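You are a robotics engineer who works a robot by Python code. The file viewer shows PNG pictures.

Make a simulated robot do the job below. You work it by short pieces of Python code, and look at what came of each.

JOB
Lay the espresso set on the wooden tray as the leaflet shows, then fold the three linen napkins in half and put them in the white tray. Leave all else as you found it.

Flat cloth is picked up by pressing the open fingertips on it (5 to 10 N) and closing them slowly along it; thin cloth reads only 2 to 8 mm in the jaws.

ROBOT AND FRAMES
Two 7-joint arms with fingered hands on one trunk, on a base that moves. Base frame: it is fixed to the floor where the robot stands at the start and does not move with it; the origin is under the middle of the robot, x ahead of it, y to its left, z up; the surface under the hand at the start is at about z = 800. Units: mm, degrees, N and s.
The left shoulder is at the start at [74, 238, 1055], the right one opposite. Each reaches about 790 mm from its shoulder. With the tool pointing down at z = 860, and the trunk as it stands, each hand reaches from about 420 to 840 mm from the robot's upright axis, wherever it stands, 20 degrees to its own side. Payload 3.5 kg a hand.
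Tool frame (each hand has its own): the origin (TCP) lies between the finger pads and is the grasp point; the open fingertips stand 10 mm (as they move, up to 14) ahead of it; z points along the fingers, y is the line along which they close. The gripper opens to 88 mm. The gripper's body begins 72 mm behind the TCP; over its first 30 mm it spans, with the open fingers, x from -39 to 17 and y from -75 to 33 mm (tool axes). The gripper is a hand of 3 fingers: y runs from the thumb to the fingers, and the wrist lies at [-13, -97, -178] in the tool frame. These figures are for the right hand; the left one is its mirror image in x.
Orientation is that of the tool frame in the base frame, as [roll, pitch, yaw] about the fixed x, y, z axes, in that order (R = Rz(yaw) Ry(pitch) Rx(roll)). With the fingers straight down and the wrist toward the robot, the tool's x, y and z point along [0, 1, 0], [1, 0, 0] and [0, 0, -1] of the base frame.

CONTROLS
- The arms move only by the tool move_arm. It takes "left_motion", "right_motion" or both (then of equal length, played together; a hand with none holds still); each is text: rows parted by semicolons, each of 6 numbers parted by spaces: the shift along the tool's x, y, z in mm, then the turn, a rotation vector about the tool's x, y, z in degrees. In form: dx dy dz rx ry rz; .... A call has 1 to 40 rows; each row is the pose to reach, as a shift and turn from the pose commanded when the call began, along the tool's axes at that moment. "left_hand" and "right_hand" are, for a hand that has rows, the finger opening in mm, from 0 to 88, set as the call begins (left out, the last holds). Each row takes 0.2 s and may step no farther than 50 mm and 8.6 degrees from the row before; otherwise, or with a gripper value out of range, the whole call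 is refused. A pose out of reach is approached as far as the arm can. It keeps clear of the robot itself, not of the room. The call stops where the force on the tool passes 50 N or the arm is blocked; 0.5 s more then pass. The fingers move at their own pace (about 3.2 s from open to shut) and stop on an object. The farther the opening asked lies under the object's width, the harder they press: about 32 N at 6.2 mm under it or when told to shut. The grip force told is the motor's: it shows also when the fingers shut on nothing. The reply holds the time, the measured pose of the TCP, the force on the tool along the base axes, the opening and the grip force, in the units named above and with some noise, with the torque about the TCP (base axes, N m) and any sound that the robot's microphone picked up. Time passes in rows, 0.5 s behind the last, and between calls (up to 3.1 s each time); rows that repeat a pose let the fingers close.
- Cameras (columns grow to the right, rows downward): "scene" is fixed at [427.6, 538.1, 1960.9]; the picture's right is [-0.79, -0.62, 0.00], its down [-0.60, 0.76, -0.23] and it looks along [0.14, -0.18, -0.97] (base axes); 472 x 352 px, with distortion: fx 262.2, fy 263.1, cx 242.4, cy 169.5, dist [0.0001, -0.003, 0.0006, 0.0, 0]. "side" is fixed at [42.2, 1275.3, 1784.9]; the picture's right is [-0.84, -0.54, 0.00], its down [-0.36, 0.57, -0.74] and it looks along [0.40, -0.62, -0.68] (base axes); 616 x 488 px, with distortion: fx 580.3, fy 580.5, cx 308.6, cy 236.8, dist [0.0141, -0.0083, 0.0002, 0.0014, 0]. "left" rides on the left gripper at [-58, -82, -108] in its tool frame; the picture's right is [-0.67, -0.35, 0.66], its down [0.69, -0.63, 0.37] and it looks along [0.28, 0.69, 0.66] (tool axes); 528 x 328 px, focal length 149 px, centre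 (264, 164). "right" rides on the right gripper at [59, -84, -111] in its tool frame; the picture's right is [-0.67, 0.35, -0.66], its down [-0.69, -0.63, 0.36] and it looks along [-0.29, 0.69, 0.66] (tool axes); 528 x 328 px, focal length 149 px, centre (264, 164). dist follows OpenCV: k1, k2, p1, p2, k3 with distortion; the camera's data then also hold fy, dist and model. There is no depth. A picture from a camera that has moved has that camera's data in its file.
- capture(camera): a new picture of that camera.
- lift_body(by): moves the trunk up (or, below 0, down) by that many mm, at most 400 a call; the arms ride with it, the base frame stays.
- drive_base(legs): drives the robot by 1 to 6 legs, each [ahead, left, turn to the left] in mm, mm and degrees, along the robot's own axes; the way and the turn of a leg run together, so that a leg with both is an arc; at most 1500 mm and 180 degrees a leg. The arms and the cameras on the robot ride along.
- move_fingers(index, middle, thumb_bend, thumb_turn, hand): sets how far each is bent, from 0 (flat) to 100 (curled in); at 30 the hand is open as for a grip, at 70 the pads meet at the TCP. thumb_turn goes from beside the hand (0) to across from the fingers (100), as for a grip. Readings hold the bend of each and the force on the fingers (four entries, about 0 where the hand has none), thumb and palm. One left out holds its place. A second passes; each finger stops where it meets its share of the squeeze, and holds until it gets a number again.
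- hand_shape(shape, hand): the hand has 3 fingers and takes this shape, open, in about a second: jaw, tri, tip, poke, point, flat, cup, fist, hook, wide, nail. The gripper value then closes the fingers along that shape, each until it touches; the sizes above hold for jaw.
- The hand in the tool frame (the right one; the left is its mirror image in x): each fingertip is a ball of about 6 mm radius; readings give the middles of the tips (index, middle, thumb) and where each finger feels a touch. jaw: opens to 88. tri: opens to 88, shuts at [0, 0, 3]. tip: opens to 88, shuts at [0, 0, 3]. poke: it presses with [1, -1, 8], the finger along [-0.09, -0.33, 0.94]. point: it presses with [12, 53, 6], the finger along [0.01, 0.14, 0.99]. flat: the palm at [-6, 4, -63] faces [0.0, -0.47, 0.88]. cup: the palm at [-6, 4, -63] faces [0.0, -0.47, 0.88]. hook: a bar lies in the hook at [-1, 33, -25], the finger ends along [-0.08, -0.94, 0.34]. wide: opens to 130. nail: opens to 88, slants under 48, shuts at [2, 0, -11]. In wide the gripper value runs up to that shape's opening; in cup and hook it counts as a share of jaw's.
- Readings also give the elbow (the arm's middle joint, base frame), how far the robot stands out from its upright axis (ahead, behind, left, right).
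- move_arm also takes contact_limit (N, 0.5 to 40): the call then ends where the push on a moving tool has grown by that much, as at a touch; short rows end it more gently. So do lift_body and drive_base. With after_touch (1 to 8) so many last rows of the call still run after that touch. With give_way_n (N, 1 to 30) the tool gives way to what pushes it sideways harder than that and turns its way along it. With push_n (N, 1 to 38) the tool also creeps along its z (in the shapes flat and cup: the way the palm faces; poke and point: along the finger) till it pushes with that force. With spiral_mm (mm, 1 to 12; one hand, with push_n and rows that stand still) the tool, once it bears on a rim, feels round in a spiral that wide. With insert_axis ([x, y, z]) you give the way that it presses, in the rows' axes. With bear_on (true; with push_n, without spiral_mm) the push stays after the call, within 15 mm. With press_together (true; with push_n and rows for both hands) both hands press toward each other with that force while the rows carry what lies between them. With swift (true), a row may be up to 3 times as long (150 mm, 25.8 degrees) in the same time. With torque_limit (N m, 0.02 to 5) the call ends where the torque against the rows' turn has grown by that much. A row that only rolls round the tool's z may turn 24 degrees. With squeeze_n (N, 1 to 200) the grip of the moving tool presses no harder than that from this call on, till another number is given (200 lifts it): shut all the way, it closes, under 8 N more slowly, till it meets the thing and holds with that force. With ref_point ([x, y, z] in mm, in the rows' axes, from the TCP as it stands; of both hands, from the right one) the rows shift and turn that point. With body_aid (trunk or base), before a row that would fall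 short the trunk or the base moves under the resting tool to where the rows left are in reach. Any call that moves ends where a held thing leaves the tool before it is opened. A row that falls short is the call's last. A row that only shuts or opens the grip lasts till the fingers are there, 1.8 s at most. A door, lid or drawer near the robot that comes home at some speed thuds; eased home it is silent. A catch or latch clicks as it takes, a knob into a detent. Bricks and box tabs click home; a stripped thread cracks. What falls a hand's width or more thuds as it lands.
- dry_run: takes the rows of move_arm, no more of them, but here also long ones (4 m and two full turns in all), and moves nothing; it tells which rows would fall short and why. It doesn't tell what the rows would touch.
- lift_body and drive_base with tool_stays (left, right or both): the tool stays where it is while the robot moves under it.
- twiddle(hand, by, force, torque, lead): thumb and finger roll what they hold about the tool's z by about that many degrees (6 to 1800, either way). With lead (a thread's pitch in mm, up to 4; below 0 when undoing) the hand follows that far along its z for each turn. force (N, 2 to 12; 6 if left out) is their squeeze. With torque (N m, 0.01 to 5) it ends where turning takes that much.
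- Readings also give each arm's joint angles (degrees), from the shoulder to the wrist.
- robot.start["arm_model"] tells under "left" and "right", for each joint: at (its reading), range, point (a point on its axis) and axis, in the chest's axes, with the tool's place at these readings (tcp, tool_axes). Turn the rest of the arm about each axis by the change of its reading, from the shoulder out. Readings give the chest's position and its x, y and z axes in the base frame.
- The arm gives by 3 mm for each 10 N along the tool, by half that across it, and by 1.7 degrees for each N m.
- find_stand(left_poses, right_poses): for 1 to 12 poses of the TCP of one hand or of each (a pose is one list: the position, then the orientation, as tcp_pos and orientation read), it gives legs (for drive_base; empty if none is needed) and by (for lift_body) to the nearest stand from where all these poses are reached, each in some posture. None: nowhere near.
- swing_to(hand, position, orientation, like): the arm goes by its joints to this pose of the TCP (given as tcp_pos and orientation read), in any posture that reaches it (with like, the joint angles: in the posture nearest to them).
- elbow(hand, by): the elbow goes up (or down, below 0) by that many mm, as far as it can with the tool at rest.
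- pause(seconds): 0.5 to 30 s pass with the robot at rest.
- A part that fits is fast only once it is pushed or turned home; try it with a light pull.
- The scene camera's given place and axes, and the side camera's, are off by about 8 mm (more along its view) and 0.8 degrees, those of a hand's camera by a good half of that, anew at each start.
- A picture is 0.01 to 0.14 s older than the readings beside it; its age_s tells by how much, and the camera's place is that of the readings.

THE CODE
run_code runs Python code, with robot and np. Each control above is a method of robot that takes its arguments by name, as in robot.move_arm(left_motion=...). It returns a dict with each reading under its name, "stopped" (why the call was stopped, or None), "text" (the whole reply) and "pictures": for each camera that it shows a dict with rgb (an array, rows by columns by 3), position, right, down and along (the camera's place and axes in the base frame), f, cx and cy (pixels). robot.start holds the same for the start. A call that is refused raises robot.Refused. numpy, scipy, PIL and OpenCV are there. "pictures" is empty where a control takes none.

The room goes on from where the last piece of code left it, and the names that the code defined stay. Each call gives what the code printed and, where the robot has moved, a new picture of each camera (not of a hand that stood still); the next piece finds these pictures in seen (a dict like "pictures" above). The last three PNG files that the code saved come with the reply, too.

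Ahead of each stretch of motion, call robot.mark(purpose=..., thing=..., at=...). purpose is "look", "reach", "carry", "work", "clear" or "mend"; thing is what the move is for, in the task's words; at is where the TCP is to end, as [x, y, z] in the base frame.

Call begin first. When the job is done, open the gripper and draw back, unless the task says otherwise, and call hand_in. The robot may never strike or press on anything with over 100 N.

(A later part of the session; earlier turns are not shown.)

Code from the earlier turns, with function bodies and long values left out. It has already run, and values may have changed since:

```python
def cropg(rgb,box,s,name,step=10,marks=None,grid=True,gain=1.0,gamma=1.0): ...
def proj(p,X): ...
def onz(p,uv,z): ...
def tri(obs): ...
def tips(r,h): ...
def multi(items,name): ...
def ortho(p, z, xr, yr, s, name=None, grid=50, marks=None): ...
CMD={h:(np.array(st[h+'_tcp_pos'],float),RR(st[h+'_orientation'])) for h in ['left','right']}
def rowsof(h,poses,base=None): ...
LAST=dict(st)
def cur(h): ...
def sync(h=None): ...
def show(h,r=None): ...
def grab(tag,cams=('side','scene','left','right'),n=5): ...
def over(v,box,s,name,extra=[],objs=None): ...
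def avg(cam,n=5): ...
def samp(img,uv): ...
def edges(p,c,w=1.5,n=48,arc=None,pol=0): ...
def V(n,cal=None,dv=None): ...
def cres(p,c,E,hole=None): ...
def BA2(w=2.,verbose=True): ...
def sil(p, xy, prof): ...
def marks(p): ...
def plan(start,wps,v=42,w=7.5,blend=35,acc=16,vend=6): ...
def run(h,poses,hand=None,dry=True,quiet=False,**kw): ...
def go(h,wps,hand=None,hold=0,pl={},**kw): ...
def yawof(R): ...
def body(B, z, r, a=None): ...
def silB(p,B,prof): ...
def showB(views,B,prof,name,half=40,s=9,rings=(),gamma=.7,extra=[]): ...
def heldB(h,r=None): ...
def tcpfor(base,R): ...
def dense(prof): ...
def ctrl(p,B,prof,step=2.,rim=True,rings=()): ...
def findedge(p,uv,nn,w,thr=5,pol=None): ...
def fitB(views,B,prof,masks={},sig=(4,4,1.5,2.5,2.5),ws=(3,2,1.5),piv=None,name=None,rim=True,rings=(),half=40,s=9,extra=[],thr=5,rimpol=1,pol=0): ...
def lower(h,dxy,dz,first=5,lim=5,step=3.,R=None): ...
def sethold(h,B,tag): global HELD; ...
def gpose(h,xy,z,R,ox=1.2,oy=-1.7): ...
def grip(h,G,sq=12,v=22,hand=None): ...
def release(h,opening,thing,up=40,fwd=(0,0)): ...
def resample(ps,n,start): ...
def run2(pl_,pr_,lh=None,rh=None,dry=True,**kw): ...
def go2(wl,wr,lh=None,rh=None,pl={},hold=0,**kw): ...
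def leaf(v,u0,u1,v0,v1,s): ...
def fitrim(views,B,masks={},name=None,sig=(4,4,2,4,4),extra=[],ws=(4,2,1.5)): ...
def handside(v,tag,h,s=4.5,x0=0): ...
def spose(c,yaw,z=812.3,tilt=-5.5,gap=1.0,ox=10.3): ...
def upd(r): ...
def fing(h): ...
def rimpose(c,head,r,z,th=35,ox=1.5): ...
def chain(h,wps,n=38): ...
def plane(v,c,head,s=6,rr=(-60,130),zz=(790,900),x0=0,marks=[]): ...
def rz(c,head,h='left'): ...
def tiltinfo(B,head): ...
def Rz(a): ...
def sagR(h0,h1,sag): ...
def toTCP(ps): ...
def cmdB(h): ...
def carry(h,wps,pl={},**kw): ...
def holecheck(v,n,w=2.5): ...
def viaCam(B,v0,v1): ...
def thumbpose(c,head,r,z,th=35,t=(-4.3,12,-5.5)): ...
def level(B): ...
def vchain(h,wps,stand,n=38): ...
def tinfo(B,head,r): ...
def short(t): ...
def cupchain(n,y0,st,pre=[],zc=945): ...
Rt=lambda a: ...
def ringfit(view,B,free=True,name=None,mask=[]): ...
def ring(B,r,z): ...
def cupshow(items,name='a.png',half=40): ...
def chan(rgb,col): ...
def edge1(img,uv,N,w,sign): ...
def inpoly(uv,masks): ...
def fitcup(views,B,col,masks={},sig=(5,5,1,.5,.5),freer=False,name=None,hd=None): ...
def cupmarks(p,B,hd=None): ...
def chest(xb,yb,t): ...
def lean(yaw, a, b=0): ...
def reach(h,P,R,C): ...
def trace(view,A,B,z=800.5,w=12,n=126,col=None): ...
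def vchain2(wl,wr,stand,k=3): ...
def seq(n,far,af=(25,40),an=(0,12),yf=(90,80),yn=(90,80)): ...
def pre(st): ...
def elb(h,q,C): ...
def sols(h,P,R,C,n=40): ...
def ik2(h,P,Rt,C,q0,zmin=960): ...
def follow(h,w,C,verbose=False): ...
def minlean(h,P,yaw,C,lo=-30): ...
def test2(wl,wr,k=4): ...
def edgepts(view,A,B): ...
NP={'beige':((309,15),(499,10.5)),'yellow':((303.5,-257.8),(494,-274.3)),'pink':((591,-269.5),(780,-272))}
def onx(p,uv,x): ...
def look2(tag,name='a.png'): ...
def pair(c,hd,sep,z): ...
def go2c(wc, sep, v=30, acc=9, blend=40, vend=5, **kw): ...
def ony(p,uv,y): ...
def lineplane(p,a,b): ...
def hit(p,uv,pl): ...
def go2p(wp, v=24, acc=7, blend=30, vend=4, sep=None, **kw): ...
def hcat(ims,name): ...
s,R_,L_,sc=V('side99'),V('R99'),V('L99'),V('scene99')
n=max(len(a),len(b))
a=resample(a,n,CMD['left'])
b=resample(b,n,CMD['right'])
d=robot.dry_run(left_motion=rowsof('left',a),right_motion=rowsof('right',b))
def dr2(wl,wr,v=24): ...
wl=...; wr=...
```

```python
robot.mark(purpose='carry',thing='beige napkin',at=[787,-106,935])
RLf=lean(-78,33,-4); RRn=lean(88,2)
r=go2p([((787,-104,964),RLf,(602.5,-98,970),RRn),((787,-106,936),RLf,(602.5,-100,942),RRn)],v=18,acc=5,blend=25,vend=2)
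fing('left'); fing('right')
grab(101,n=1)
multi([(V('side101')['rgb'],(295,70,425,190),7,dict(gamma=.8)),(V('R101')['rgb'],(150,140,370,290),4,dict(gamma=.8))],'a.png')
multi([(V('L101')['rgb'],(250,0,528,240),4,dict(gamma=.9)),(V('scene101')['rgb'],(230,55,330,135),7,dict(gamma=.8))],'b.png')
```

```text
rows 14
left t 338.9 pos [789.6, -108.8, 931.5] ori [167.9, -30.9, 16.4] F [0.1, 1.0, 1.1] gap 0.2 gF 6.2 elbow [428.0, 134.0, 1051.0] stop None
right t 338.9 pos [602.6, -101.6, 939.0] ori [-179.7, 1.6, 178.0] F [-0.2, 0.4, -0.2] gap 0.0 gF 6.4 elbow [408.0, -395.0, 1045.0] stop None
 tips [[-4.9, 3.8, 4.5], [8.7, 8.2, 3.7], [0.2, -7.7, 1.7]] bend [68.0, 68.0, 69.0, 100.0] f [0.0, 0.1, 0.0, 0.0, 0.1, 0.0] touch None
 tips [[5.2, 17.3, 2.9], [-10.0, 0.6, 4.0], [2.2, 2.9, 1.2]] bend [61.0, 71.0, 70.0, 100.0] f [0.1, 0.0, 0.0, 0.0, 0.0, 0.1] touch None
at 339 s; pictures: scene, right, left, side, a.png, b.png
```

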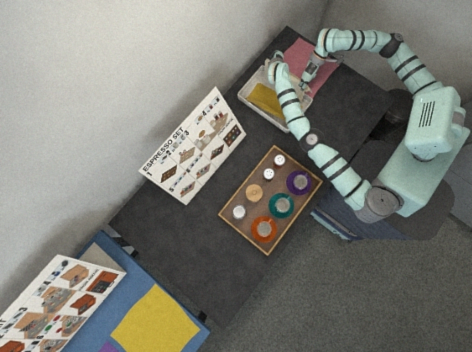

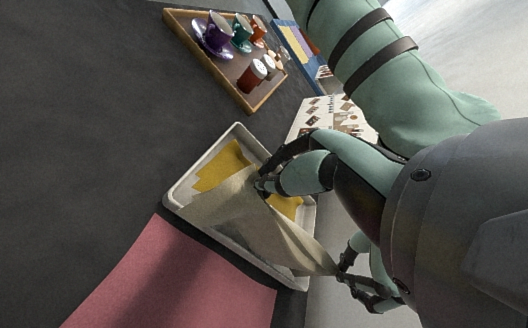

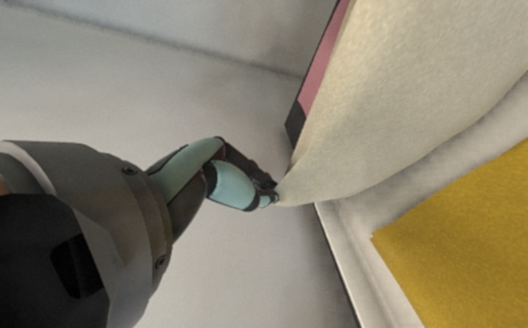

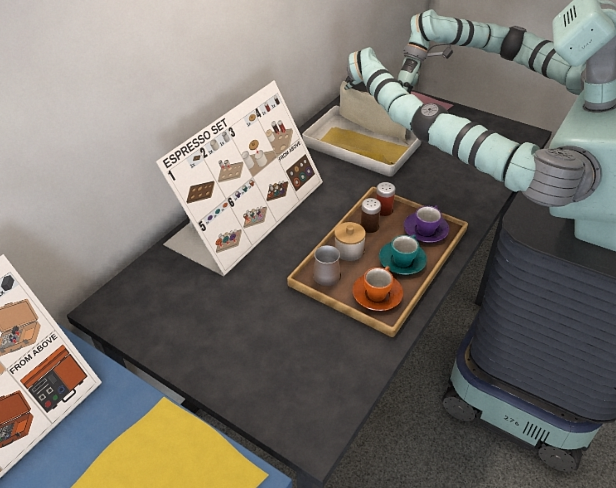

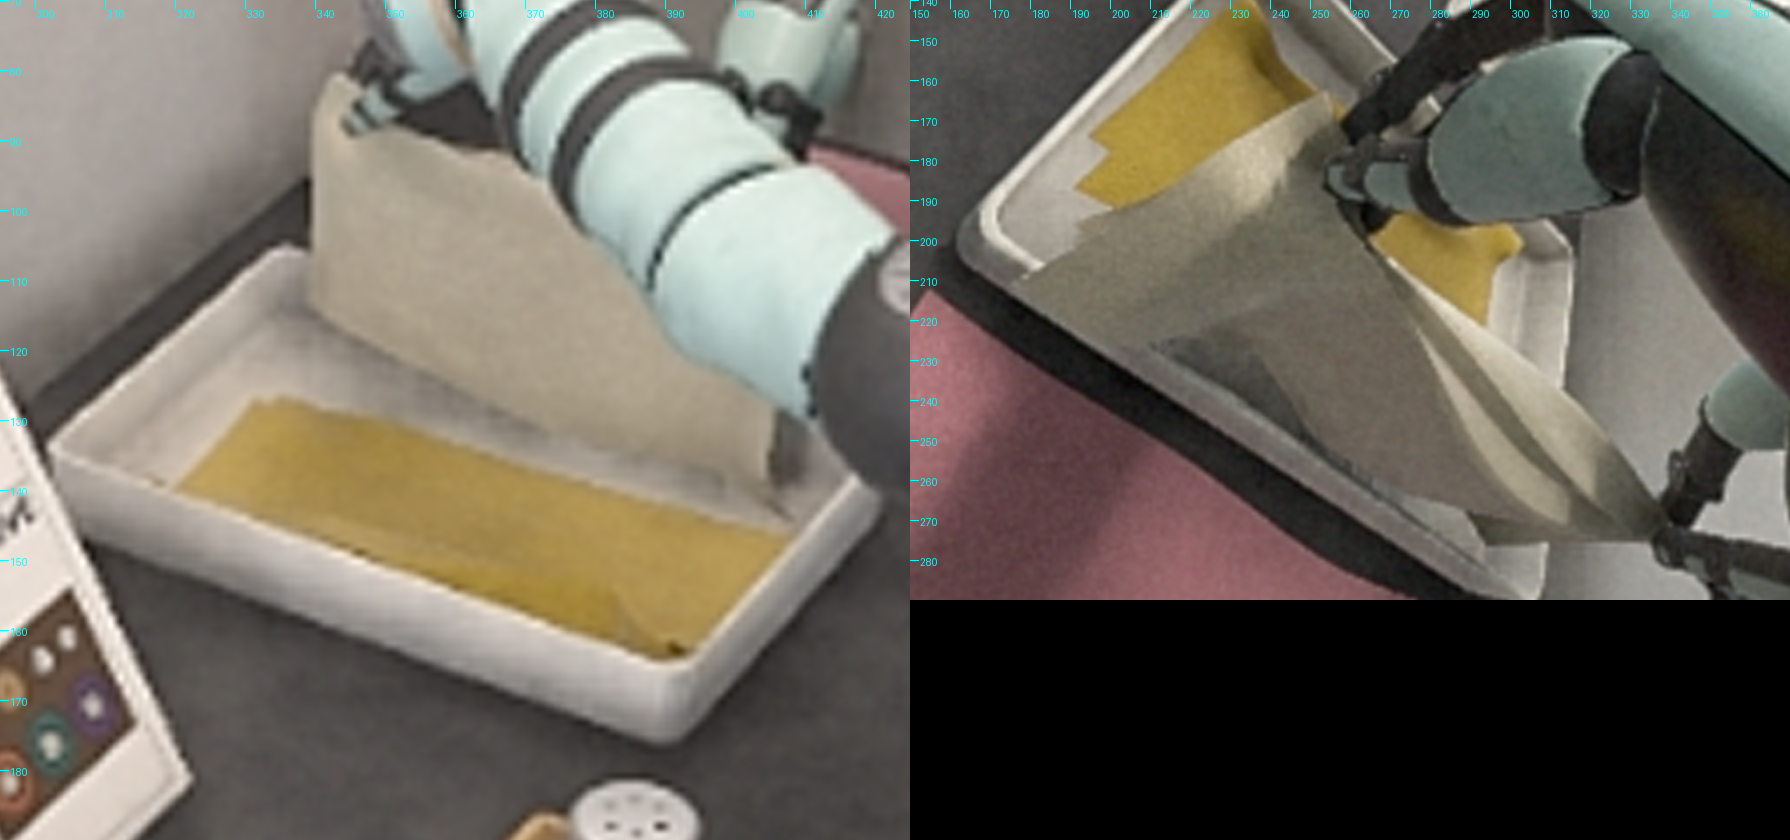

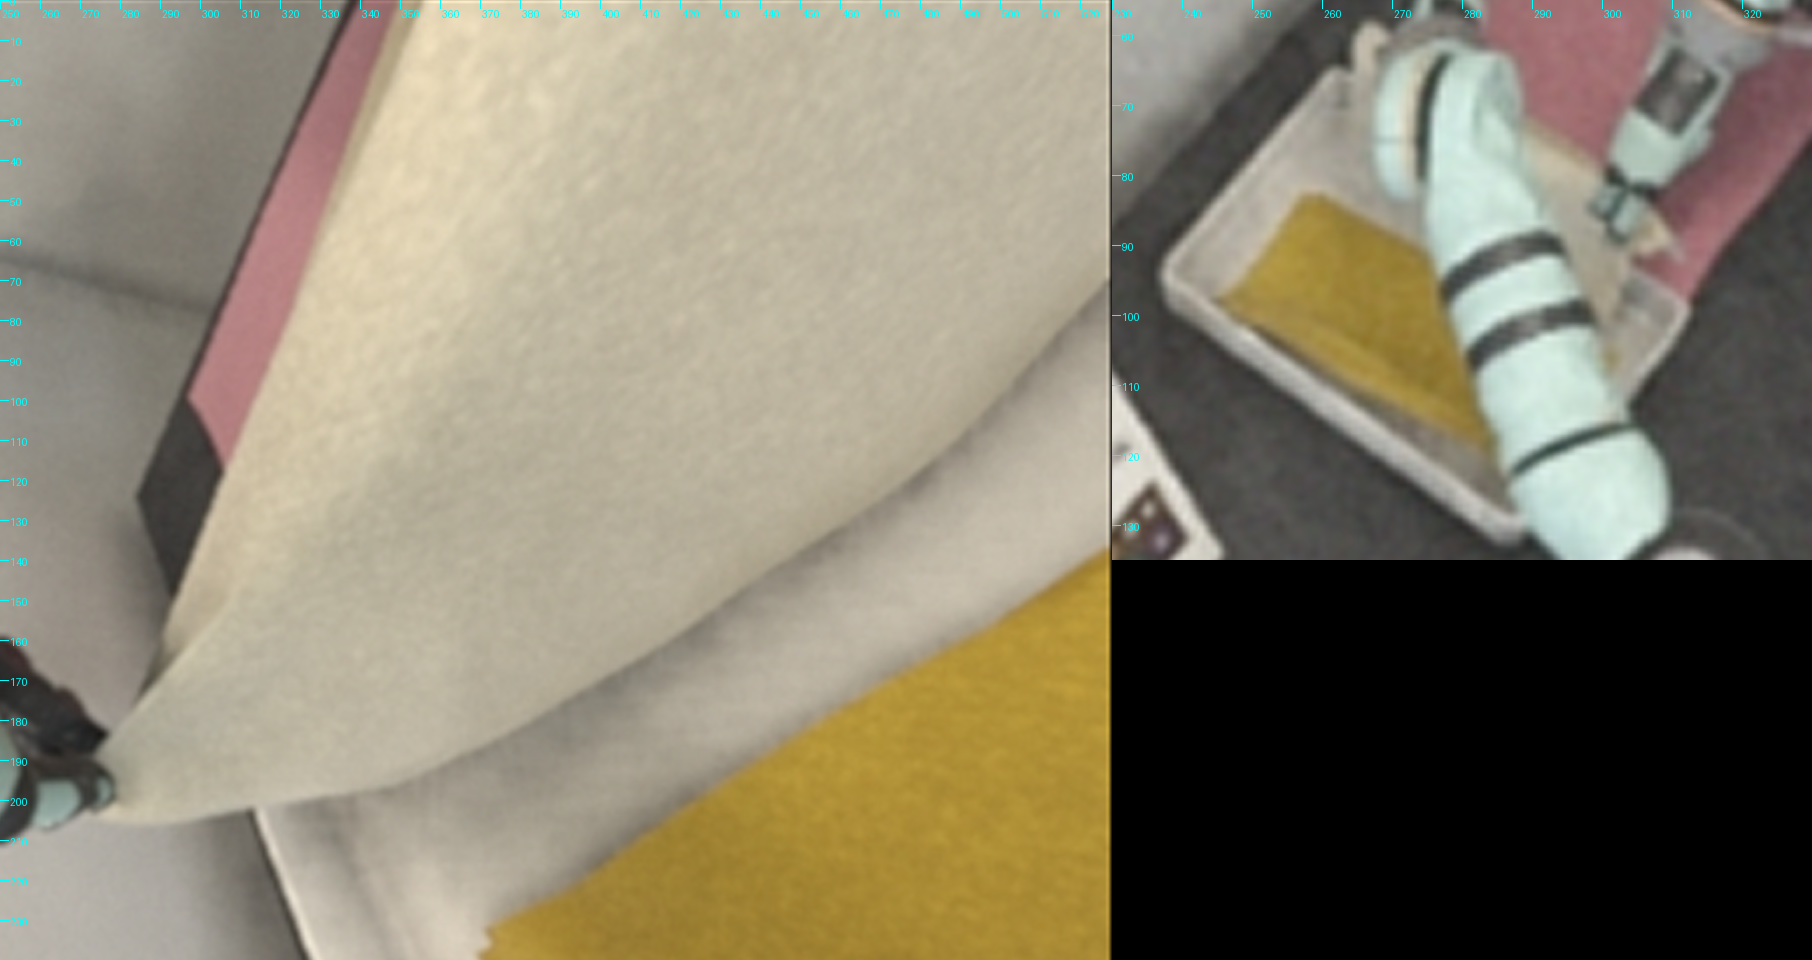

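```python
s,R_,L_,sc=V('side101'),V('R101'),V('L101'),V('scene101')
print('near -y',tri([(R_,(177.5,209.5)),(sc,(311.5,91.5))]))
print('near +y',tri([(R_,(191.5,195.5)),(s,(407.5,144))]), onz(R_,(191.5,195.5),805))
print('far +y',tri([(L_,(350,196)),(s,(339,113.5))]))
for x in (810,820,830): print('far -y',onx(R_,(293.5,276),x))
for uv in [(270,265),(250,250),(238,228),(222,223),(205,227)]:
    print(uv,[np.round(ony(R_,uv,y)) for y in (-105,-120)])
print(tips(LAST,'left'),tips(LAST,'right'))
```

```text
near -y (array([ 566.3, -141.8,  865. ]), [array([2.4, 1.5]), array([0.5, 0.4])])
near +y (array([574.5, -99.4, 805.5]), [array([0.6, 0.2]), array([0.3, 0.1])]) [[573.6 -99.5 805. ]]
far +y (array([ 808.2, -108. ,  819.9]), [array([-8.,  3.]), array([2.2, 2.7])])
far -y [ 810.  -117.4  828.2]
far -y [ 820.  -114.8  820.1]
far -y [ 830.  -112.1  811.9]
(270, 265) [array([ 809., -105.,  761.]), array([ 761., -120.,  812.])]
(250, 250) [array([ 739., -105.,  768.]), array([ 703., -120.,  818.])]
(238, 228) [array([ 661., -105.,  824.]), array([ 640., -120.,  864.])]
(222, 223) [array([ 642., -105.,  801.]), array([ 624., -120.,  845.])]
(205, 227) [array([ 645., -105.,  727.]), array([ 626., -120.,  784.])]
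[[ 788.7 -113.9  925.9]
 [ 800.2 -114.9  934.3]
 [ 789.4 -101.4  928.8]] [[ 598.1  -84.1  935.9]
 [ 612.7 -101.4  935.3]
 [ 600.5  -98.6  937.7]]
at 339 s; pictures: none, as the robot has not moved
```

```python
robot.mark(purpose='work',thing='fold beige napkin',at=[787,-70,878])
r=go2p([((787,-100,914),lean(-78,33,-3),(602.5,-83,921),RRn),((787,-70,878),lean(-79,31,-1),(602.5,-58,884),RRn)],v=12,acc=4,blend=15,vend=3)
fing('left'); fing('right')
grab(102,n=1)
multi([(V('side102')['rgb'],(295,70,425,190),7,dict(gamma=.8)),(V('R102')['rgb'],(150,140,370,310),4,dict(gamma=.8))],'a.png')
multi([(V('L102')['rgb'],(250,0,528,240),4,dict(gamma=.9)),(V('scene102')['rgb'],(230,55,330,135),7,dict(gamma=.8))],'b.png')
```

```text
rows 10
left t 341.8 pos [789.4, -72.0, 872.9] ori [172.6, -30.0, 13.0] F [0.4, 2.7, 2.2] gap 0.2 gF 6.3 elbow [432.0, 159.0, 1025.0] stop None
right t 341.8 pos [602.2, -60.1, 880.9] ori [-179.7, 1.6, 178.0] F [-0.6, -0.6, 0.4] gap 0.0 gF 5.9 elbow [415.9, -370.0, 1011.0] stop None
 tips [[-4.9, 3.8, 4.5], [8.7, 8.2, 3.7], [0.2, -7.7, 1.7]] bend [68.0, 68.0, 69.0, 100.0] f [0.1, 0.0, 0.0, 0.0, 0.1, 0.0] touch None
 tips [[5.2, 17.3, 2.9], [-10.0, 0.6, 4.0], [2.2, 2.9, 1.2]] bend [61.0, 71.0, 70.0, 100.0] f [0.0, 0.0, 0.0, 0.0, 0.1, 0.0] touch None
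at 342 s; pictures: scene, right, left, side, a.png, b.png
```

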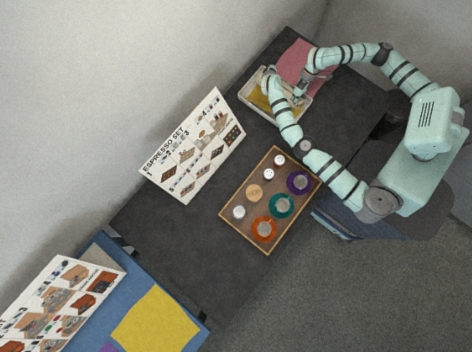

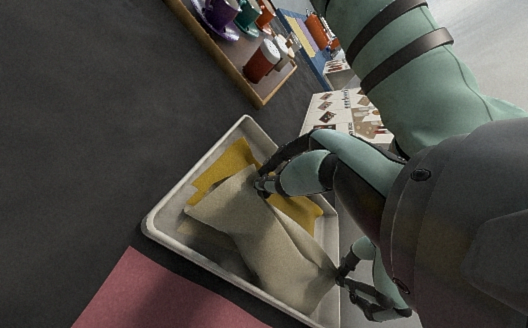

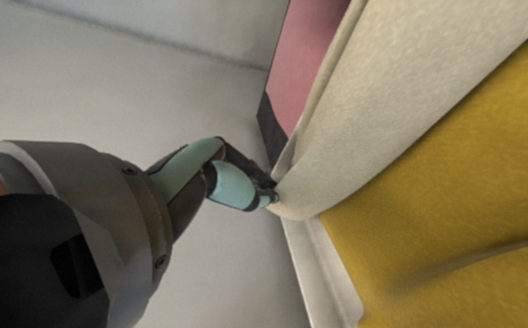

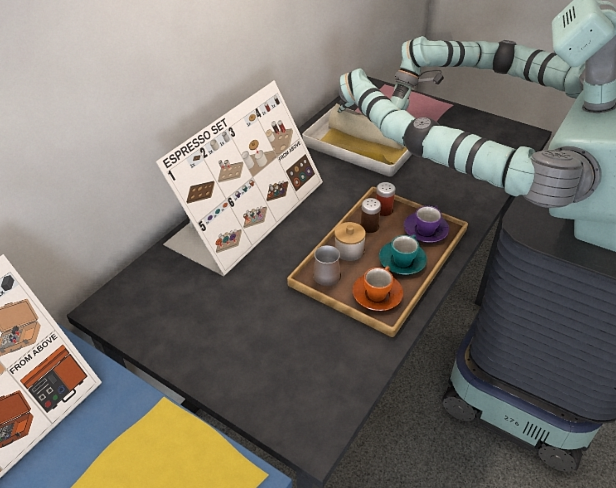

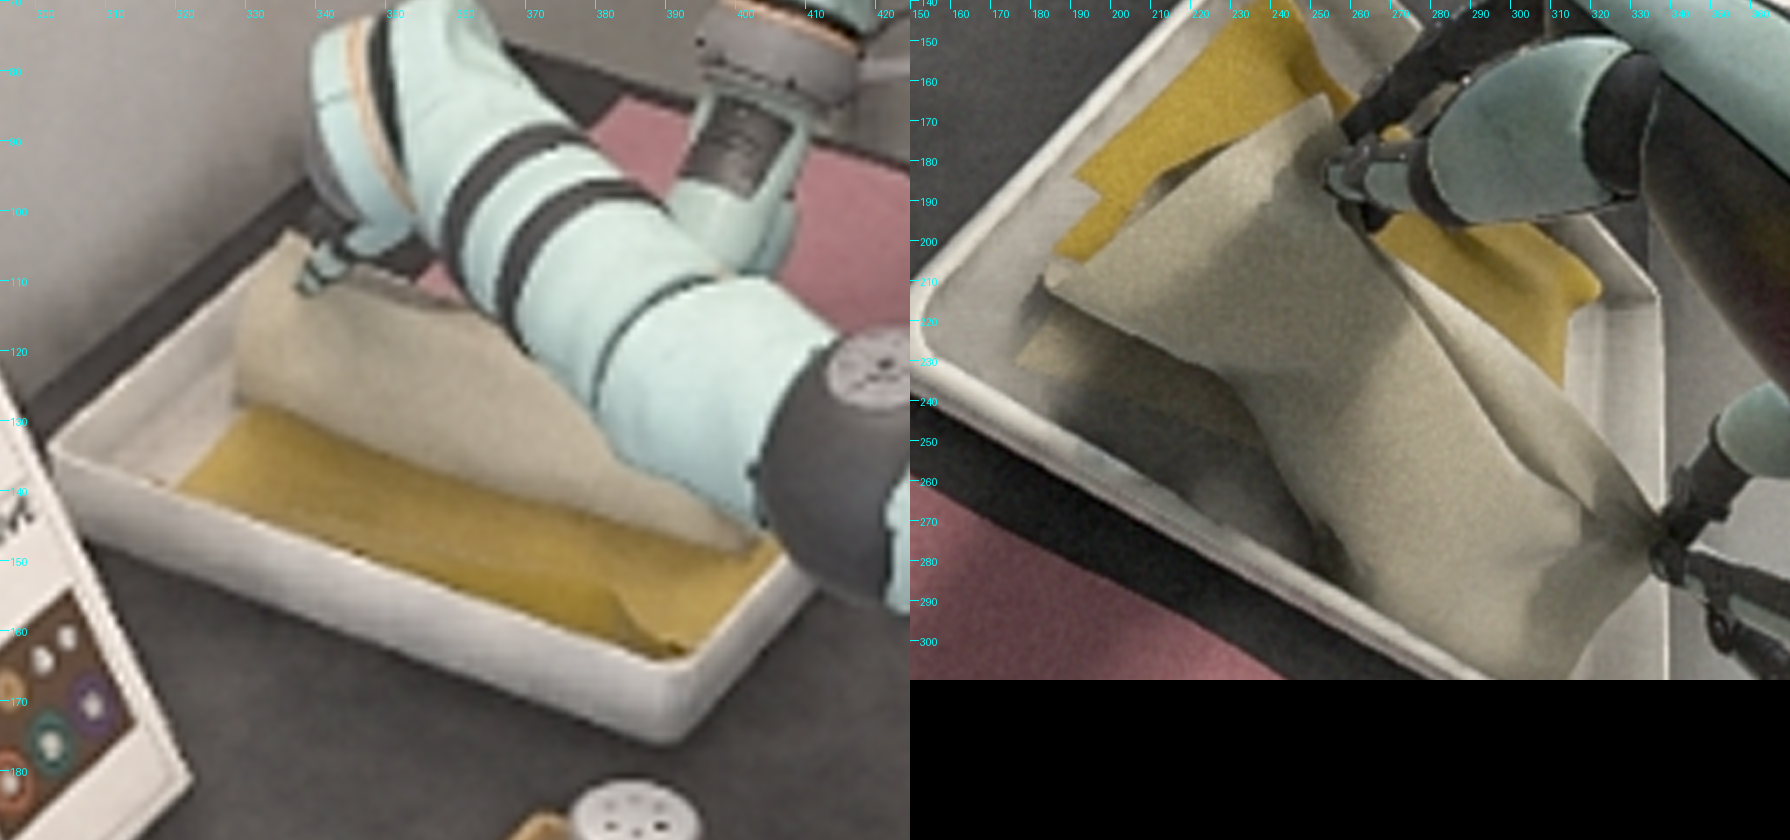

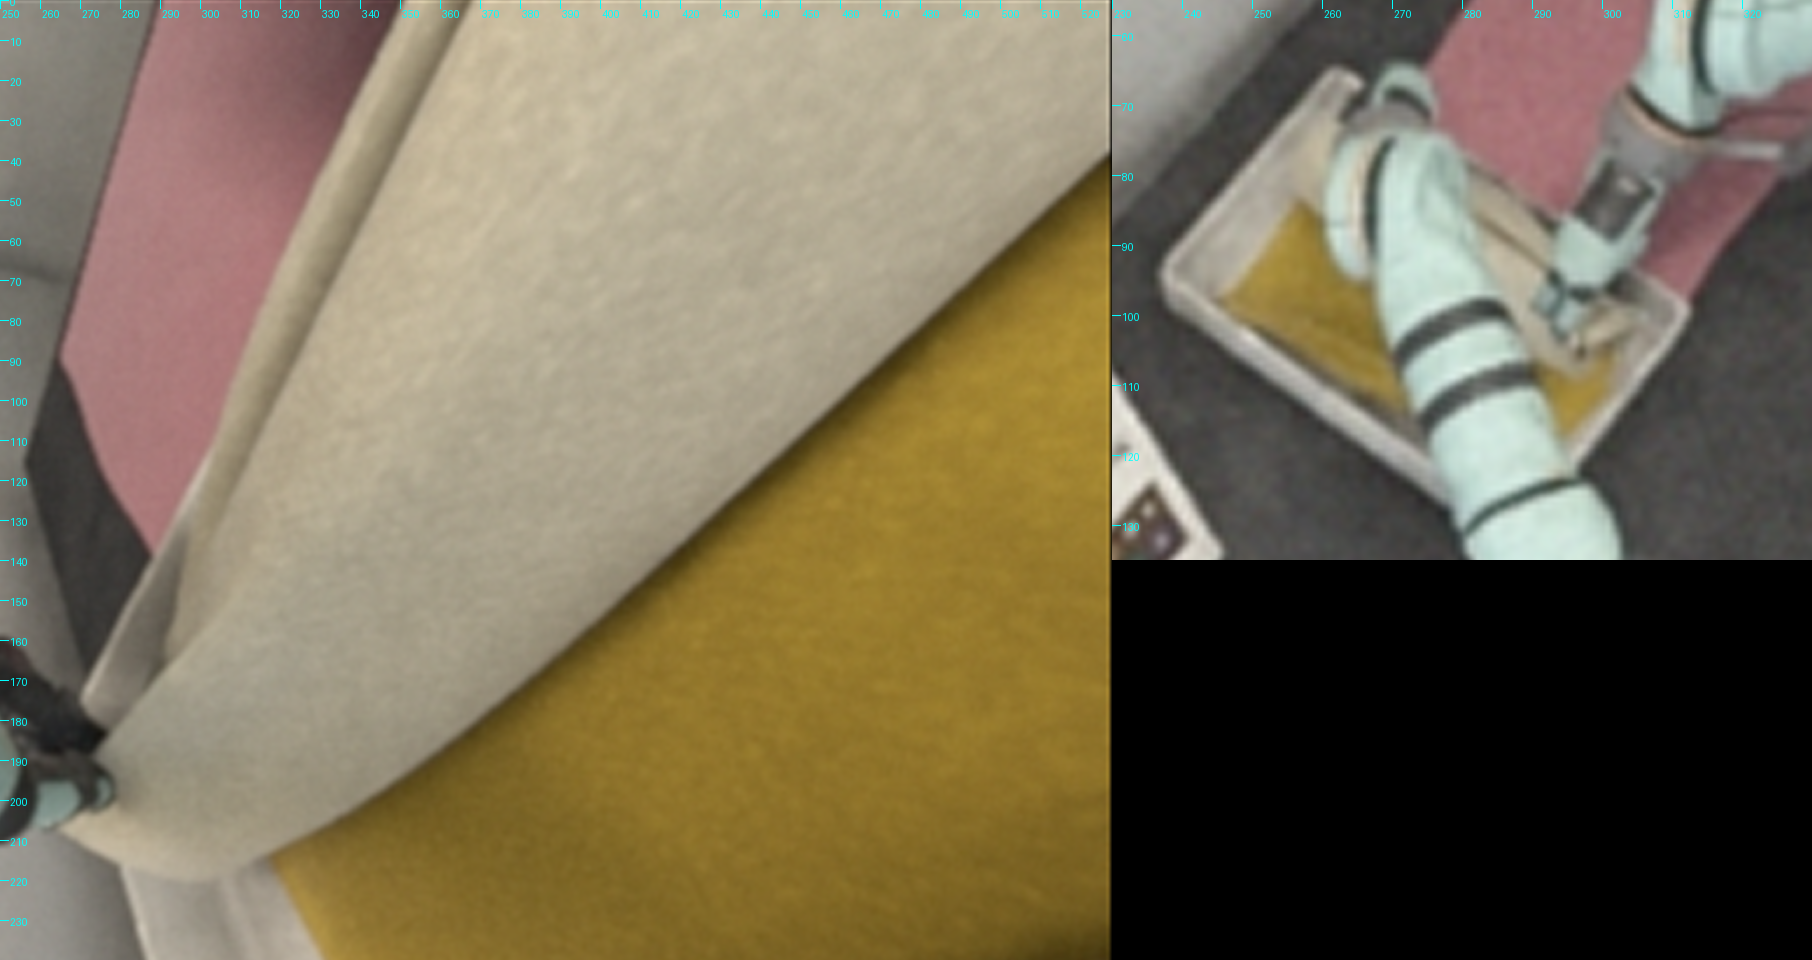

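```python
s,R_,L_,sc=V('side102'),V('R102'),V('L102'),V('scene102')
print('long corner',onz(R_,(176.5,229.5),805), 'long edge',onz(R_,(205,240),805),onz(R_,(236,251),805),onz(R_,(250,275),805))
for z in (806,812,820): print(z,'short corner',onz(R_,(183.5,211),z),[np.round(onz(R_,uv,z)[0]) for uv in [(205,224),(228,233),(243,255),(255,275),(268,300)]])
print(tri([(R_,(183.5,211)),(sc,(304,102.5))]))
cropg(R_['rgb'],(160,150,330,328),7,'a.png',gamma=.6)
```

```text
long corner [[ 575.2 -115.8  805. ]] long edge [[ 607.9 -110.1  805. ]] [[ 651.1 -102.3  805. ]] [[ 684.1 -116.2  805. ]]
806 short corner [[568.9 -98.1 806. ]] [array([597., -97., 806.]), array([629., -91., 806.]), array([ 663., -102.,  806.]), array([ 691., -114.,  806.]), array([ 724., -129.,  806.])]
812 short corner [[567.9 -99.7 812. ]] [array([596., -98., 812.]), array([626., -92., 812.]), array([ 658., -103.,  812.]), array([ 686., -115.,  812.]), array([ 718., -130.,  812.])]
820 short corner [[ 566.6 -101.8  820. ]] [array([ 593., -101.,  820.]), array([622., -95., 820.]), array([ 653., -105.,  820.]), array([ 680., -116.,  820.]), array([ 710., -131.,  820.])]
(array([ 568.6, -101.5,  818.7]), [array([1.5, 1. ]), array([0.3, 0.2])])
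at 342 s; pictures: a.png
```

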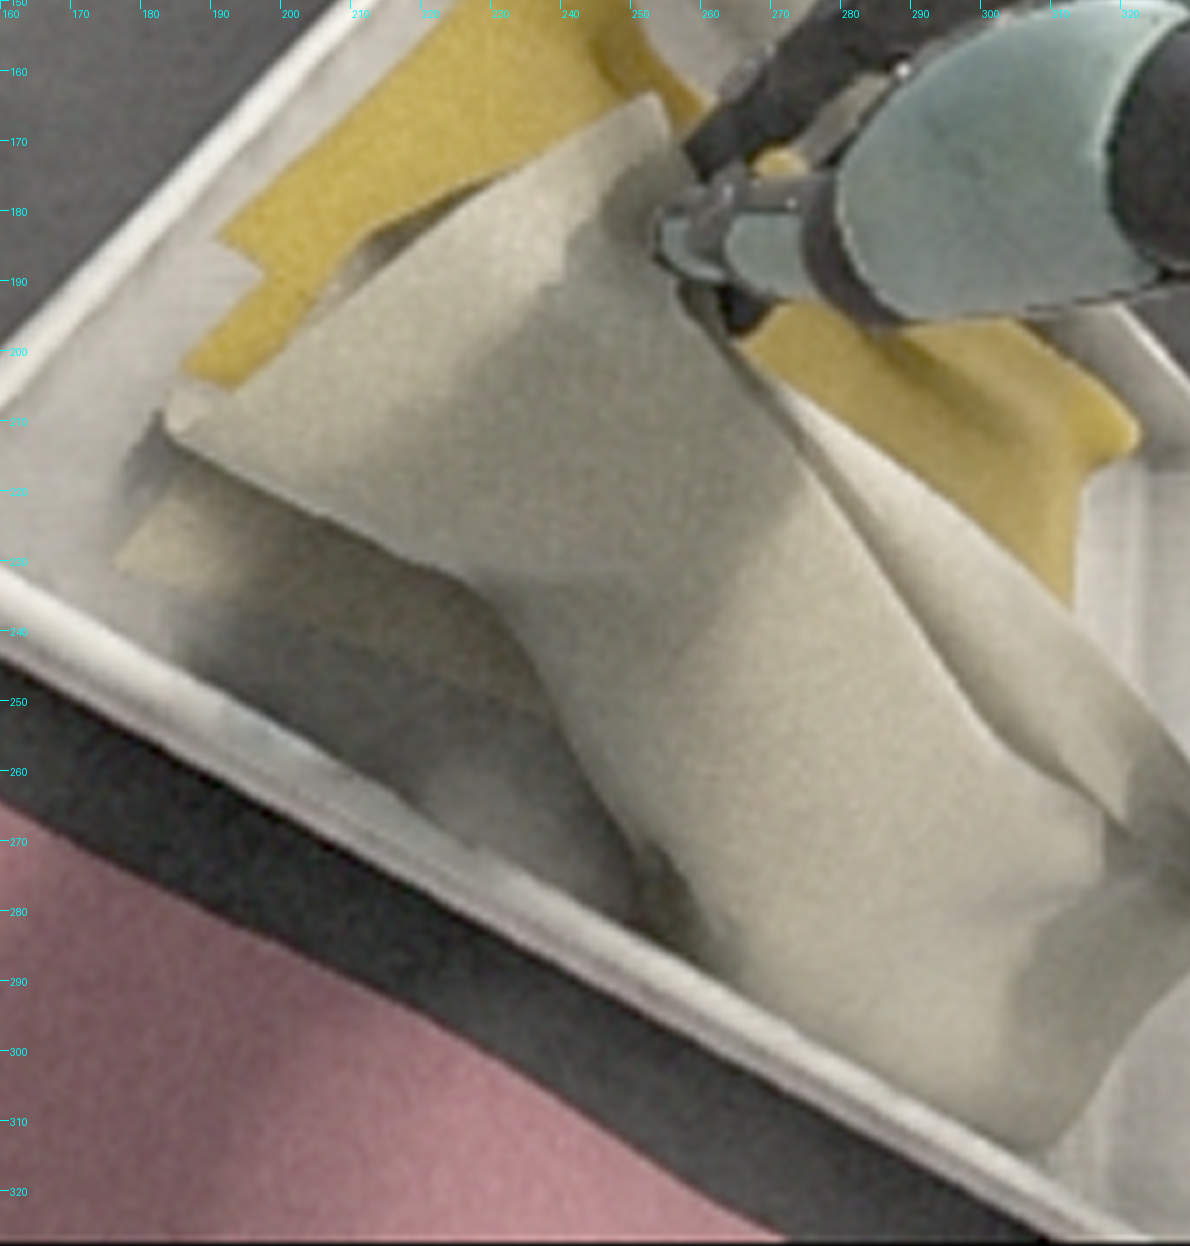

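```python
robot.mark(purpose='work',thing='fold beige napkin',at=[787,-14,832])
r=go2p([((787,-52,860),lean(-80,30),(602.5,-56,862),RRn),((787,-32,843),lean(-80,29),(602.5,-44,843),RRn),((787,-15,833),lean(-81,28),(602.5,-30,831),RRn)],v=10,acc=4,blend=10,vend=3)
fing('left'); fing('right')
grab(103,n=1)
multi([(V('side103')['rgb'],(295,70,425,190),7,dict(gamma=.8)),(V('R103')['rgb'],(130,140,370,328),4,dict(gamma=.7))],'a.png')
multi([(V('L103')['rgb'],(200,0,528,300),3,dict(gamma=.9)),(V('scene103')['rgb'],(230,55,330,135),7,dict(gamma=.8))],'b.png')
ortho(V('R103'),810,(530,860),(-150,80),3,'c.png')
```

```text
rows 10
left t 344.4 pos [789.9, -16.7, 828.3] ori [175.5, -27.4, 10.1] F [-0.4, -0.4, 1.8] gap 0.0 gF 5.8 elbow [432.0, 185.0, 1003.0] stop None
right t 344.4 pos [602.7, -31.9, 827.6] ori [-179.7, 1.6, 178.0] F [-0.2, -1.1, -0.8] gap 0.0 gF 6.8 elbow [418.0, -347.0, 981.0] stop None
 tips [[-5.2, 2.2, 4.3], [9.4, 7.6, 1.6], [0.5, -7.2, 1.8]] bend [69.0, 70.0, 69.0, 100.0] f [0.0, 0.0, 0.0, 0.0, 0.0, 0.1] touch None
 tips [[5.2, 17.3, 2.9], [-10.0, 0.6, 4.0], [2.2, 2.9, 1.2]] bend [61.0, 71.0, 70.0, 100.0] f [0.1, 0.1, 0.1, 0.0, 0.0, 0.1] touch None
at 344 s; pictures: scene, right, left, side, a.png, b.png, c.png
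```

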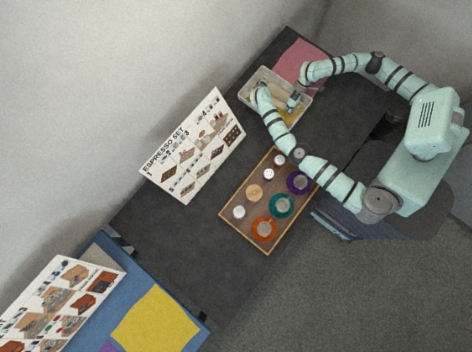

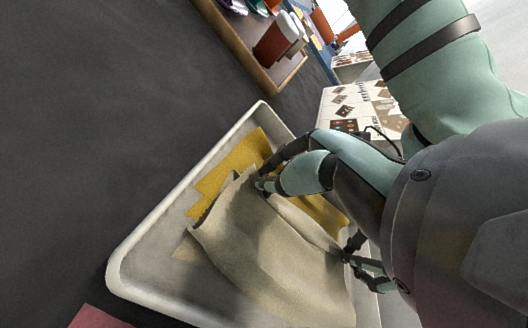

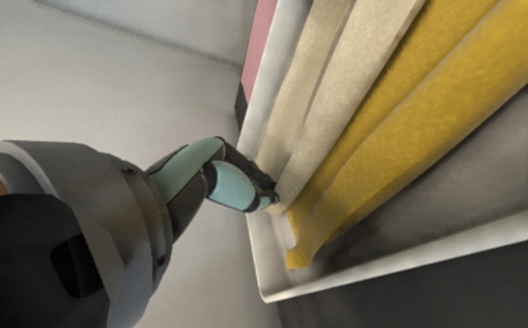

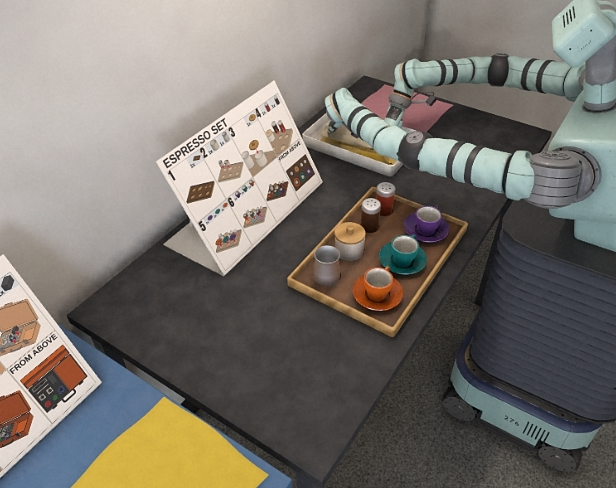

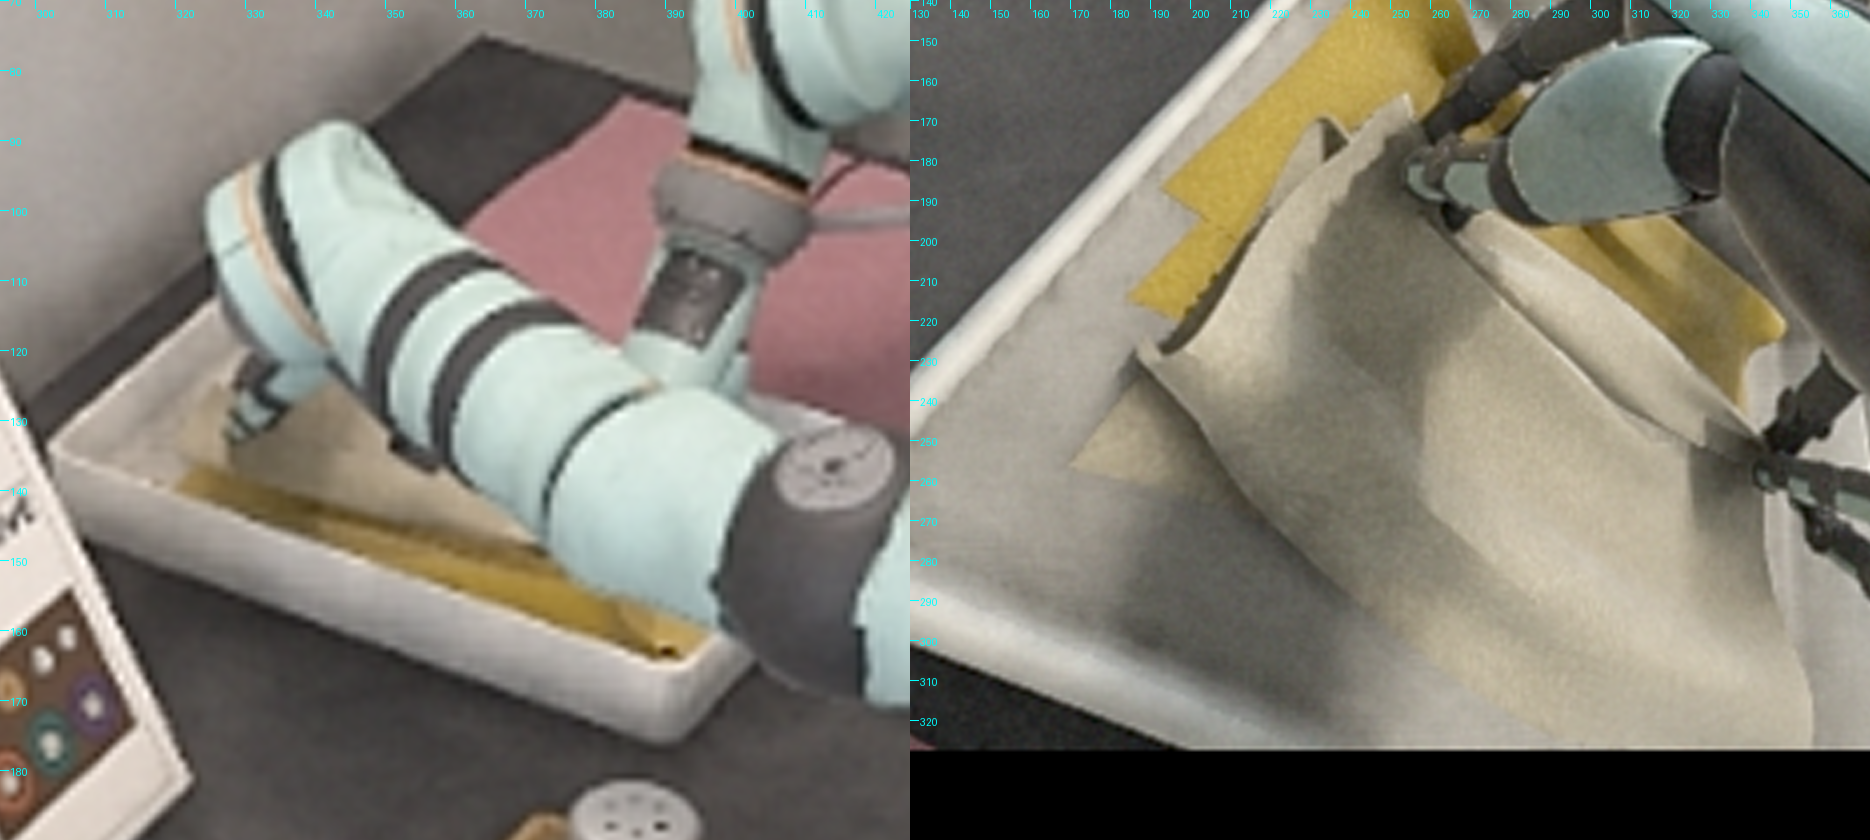

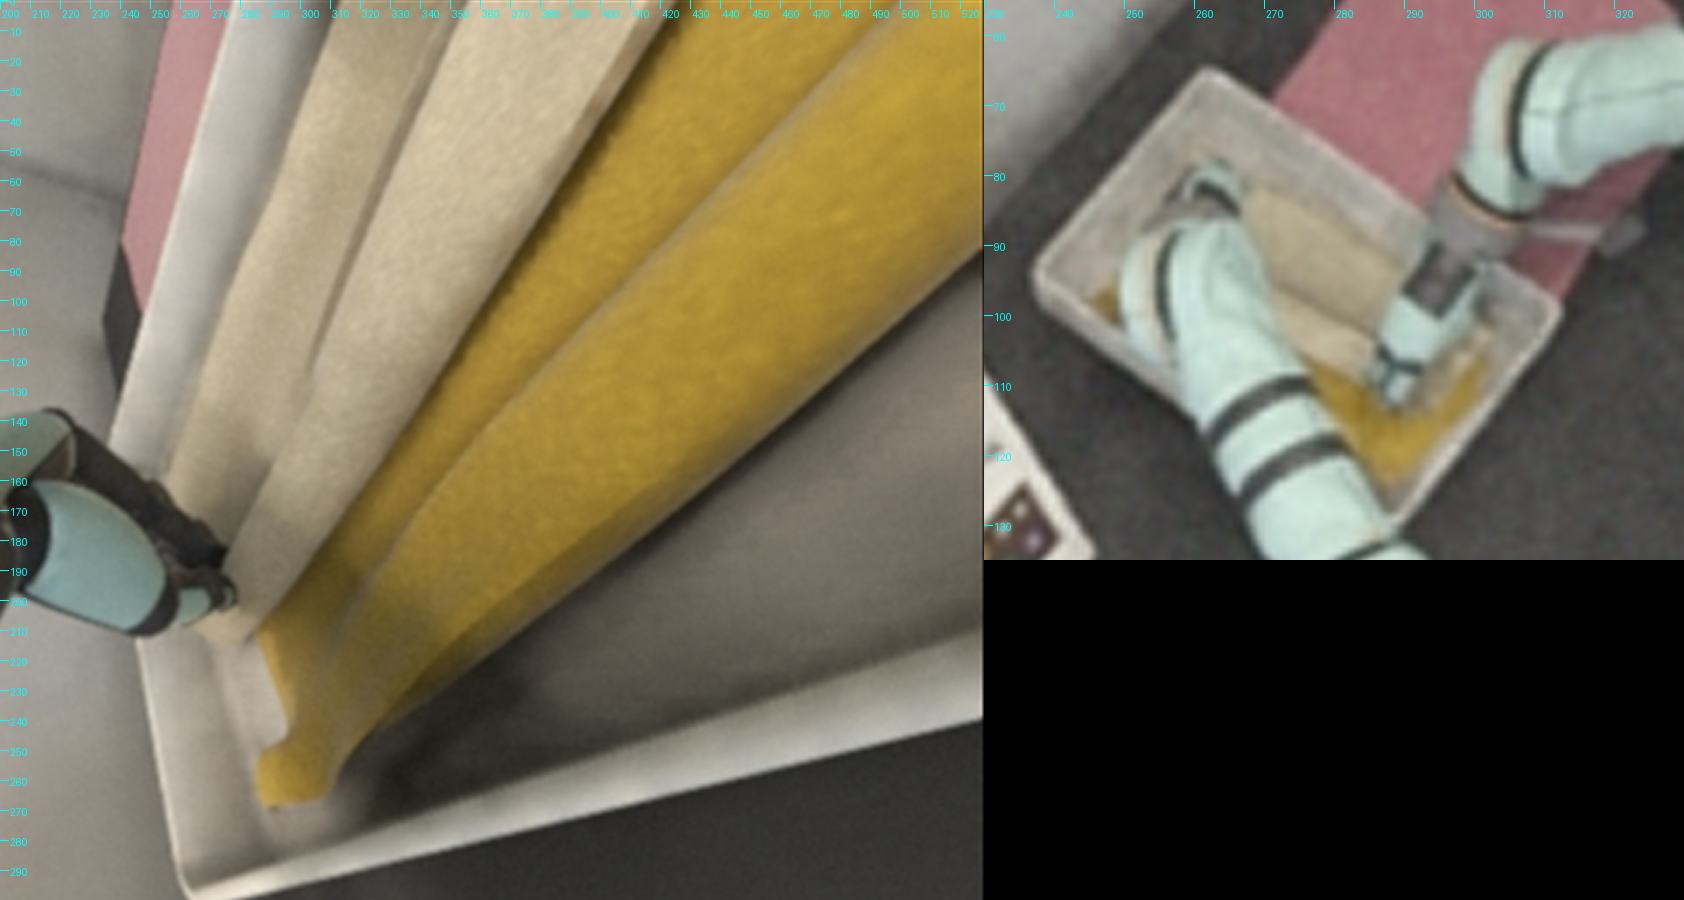

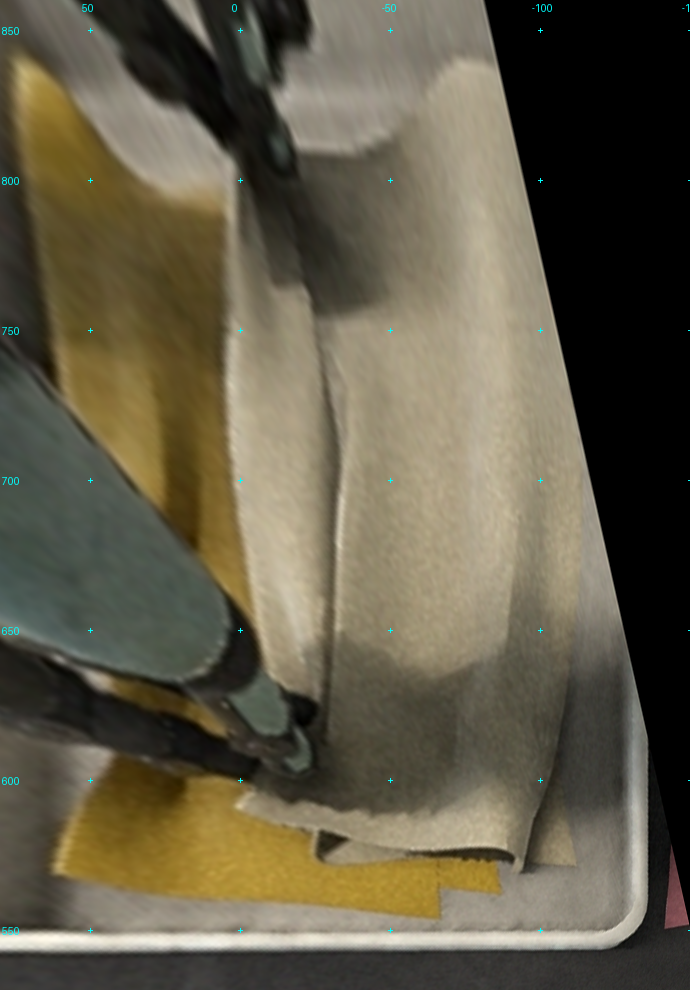

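```python
robot.mark(purpose='clear',thing='beige napkin',at=[787,-15,836])
PL,RLc=CMD['left']; PR,RRc=CMD['right']
a=[(PL+np.array([0,0,min(3,0.6*i)]),RLc) for i in range(7)]; b=[(PR+np.array([0,0,0]),RRc) for i in range(7)]
r=run2(a,b,lh=32,rh=42,dry=False)
fing('left'); fing('right')
grab(104,n=1)
multi([(V('R104')['rgb'],(130,140,400,328),4,dict(gamma=.7)),(V('L104')['rgb'],(200,100,400,300),4,dict(gamma=.9))],'a.png')
ortho(V('R104'),810,(530,860),(-150,80),3,'c.png')
```

```text
left t 347.0 pos [789.3, -16.1, 831.1] ori [175.5, -27.4, 10.1] F [0.9, 1.6, 0.3] gap 32.0 gF 0.1 elbow [432.0, 188.0, 1004.0] stop None
right t 347.0 pos [602.6, -31.9, 827.5] ori [-179.7, 1.6, 178.0] F [-1.3, -1.1, -0.9] gap 41.0 gF 0.0 elbow [418.0, -347.0, 981.0] stop None
 tips [[-4.3, 21.8, 2.8], [8.3, 21.5, 2.9], [0.1, -23.5, 2.0]] bend [55.0, 56.0, 55.0, 100.0] f [0.1, 0.0, 0.1, 0.1, 0.1, 0.1] touch None
 tips [[5.0, 25.8, 2.9], [-8.9, 26.4, 3.2], [-0.2, -28.2, 2.0]] bend [52.0, 51.0, 53.0, 100.0] f [0.1, 0.0, 0.0, 0.0, 0.1, 0.1] touch None
at 347 s; pictures: scene, right, left, side, a.png, c.png
```

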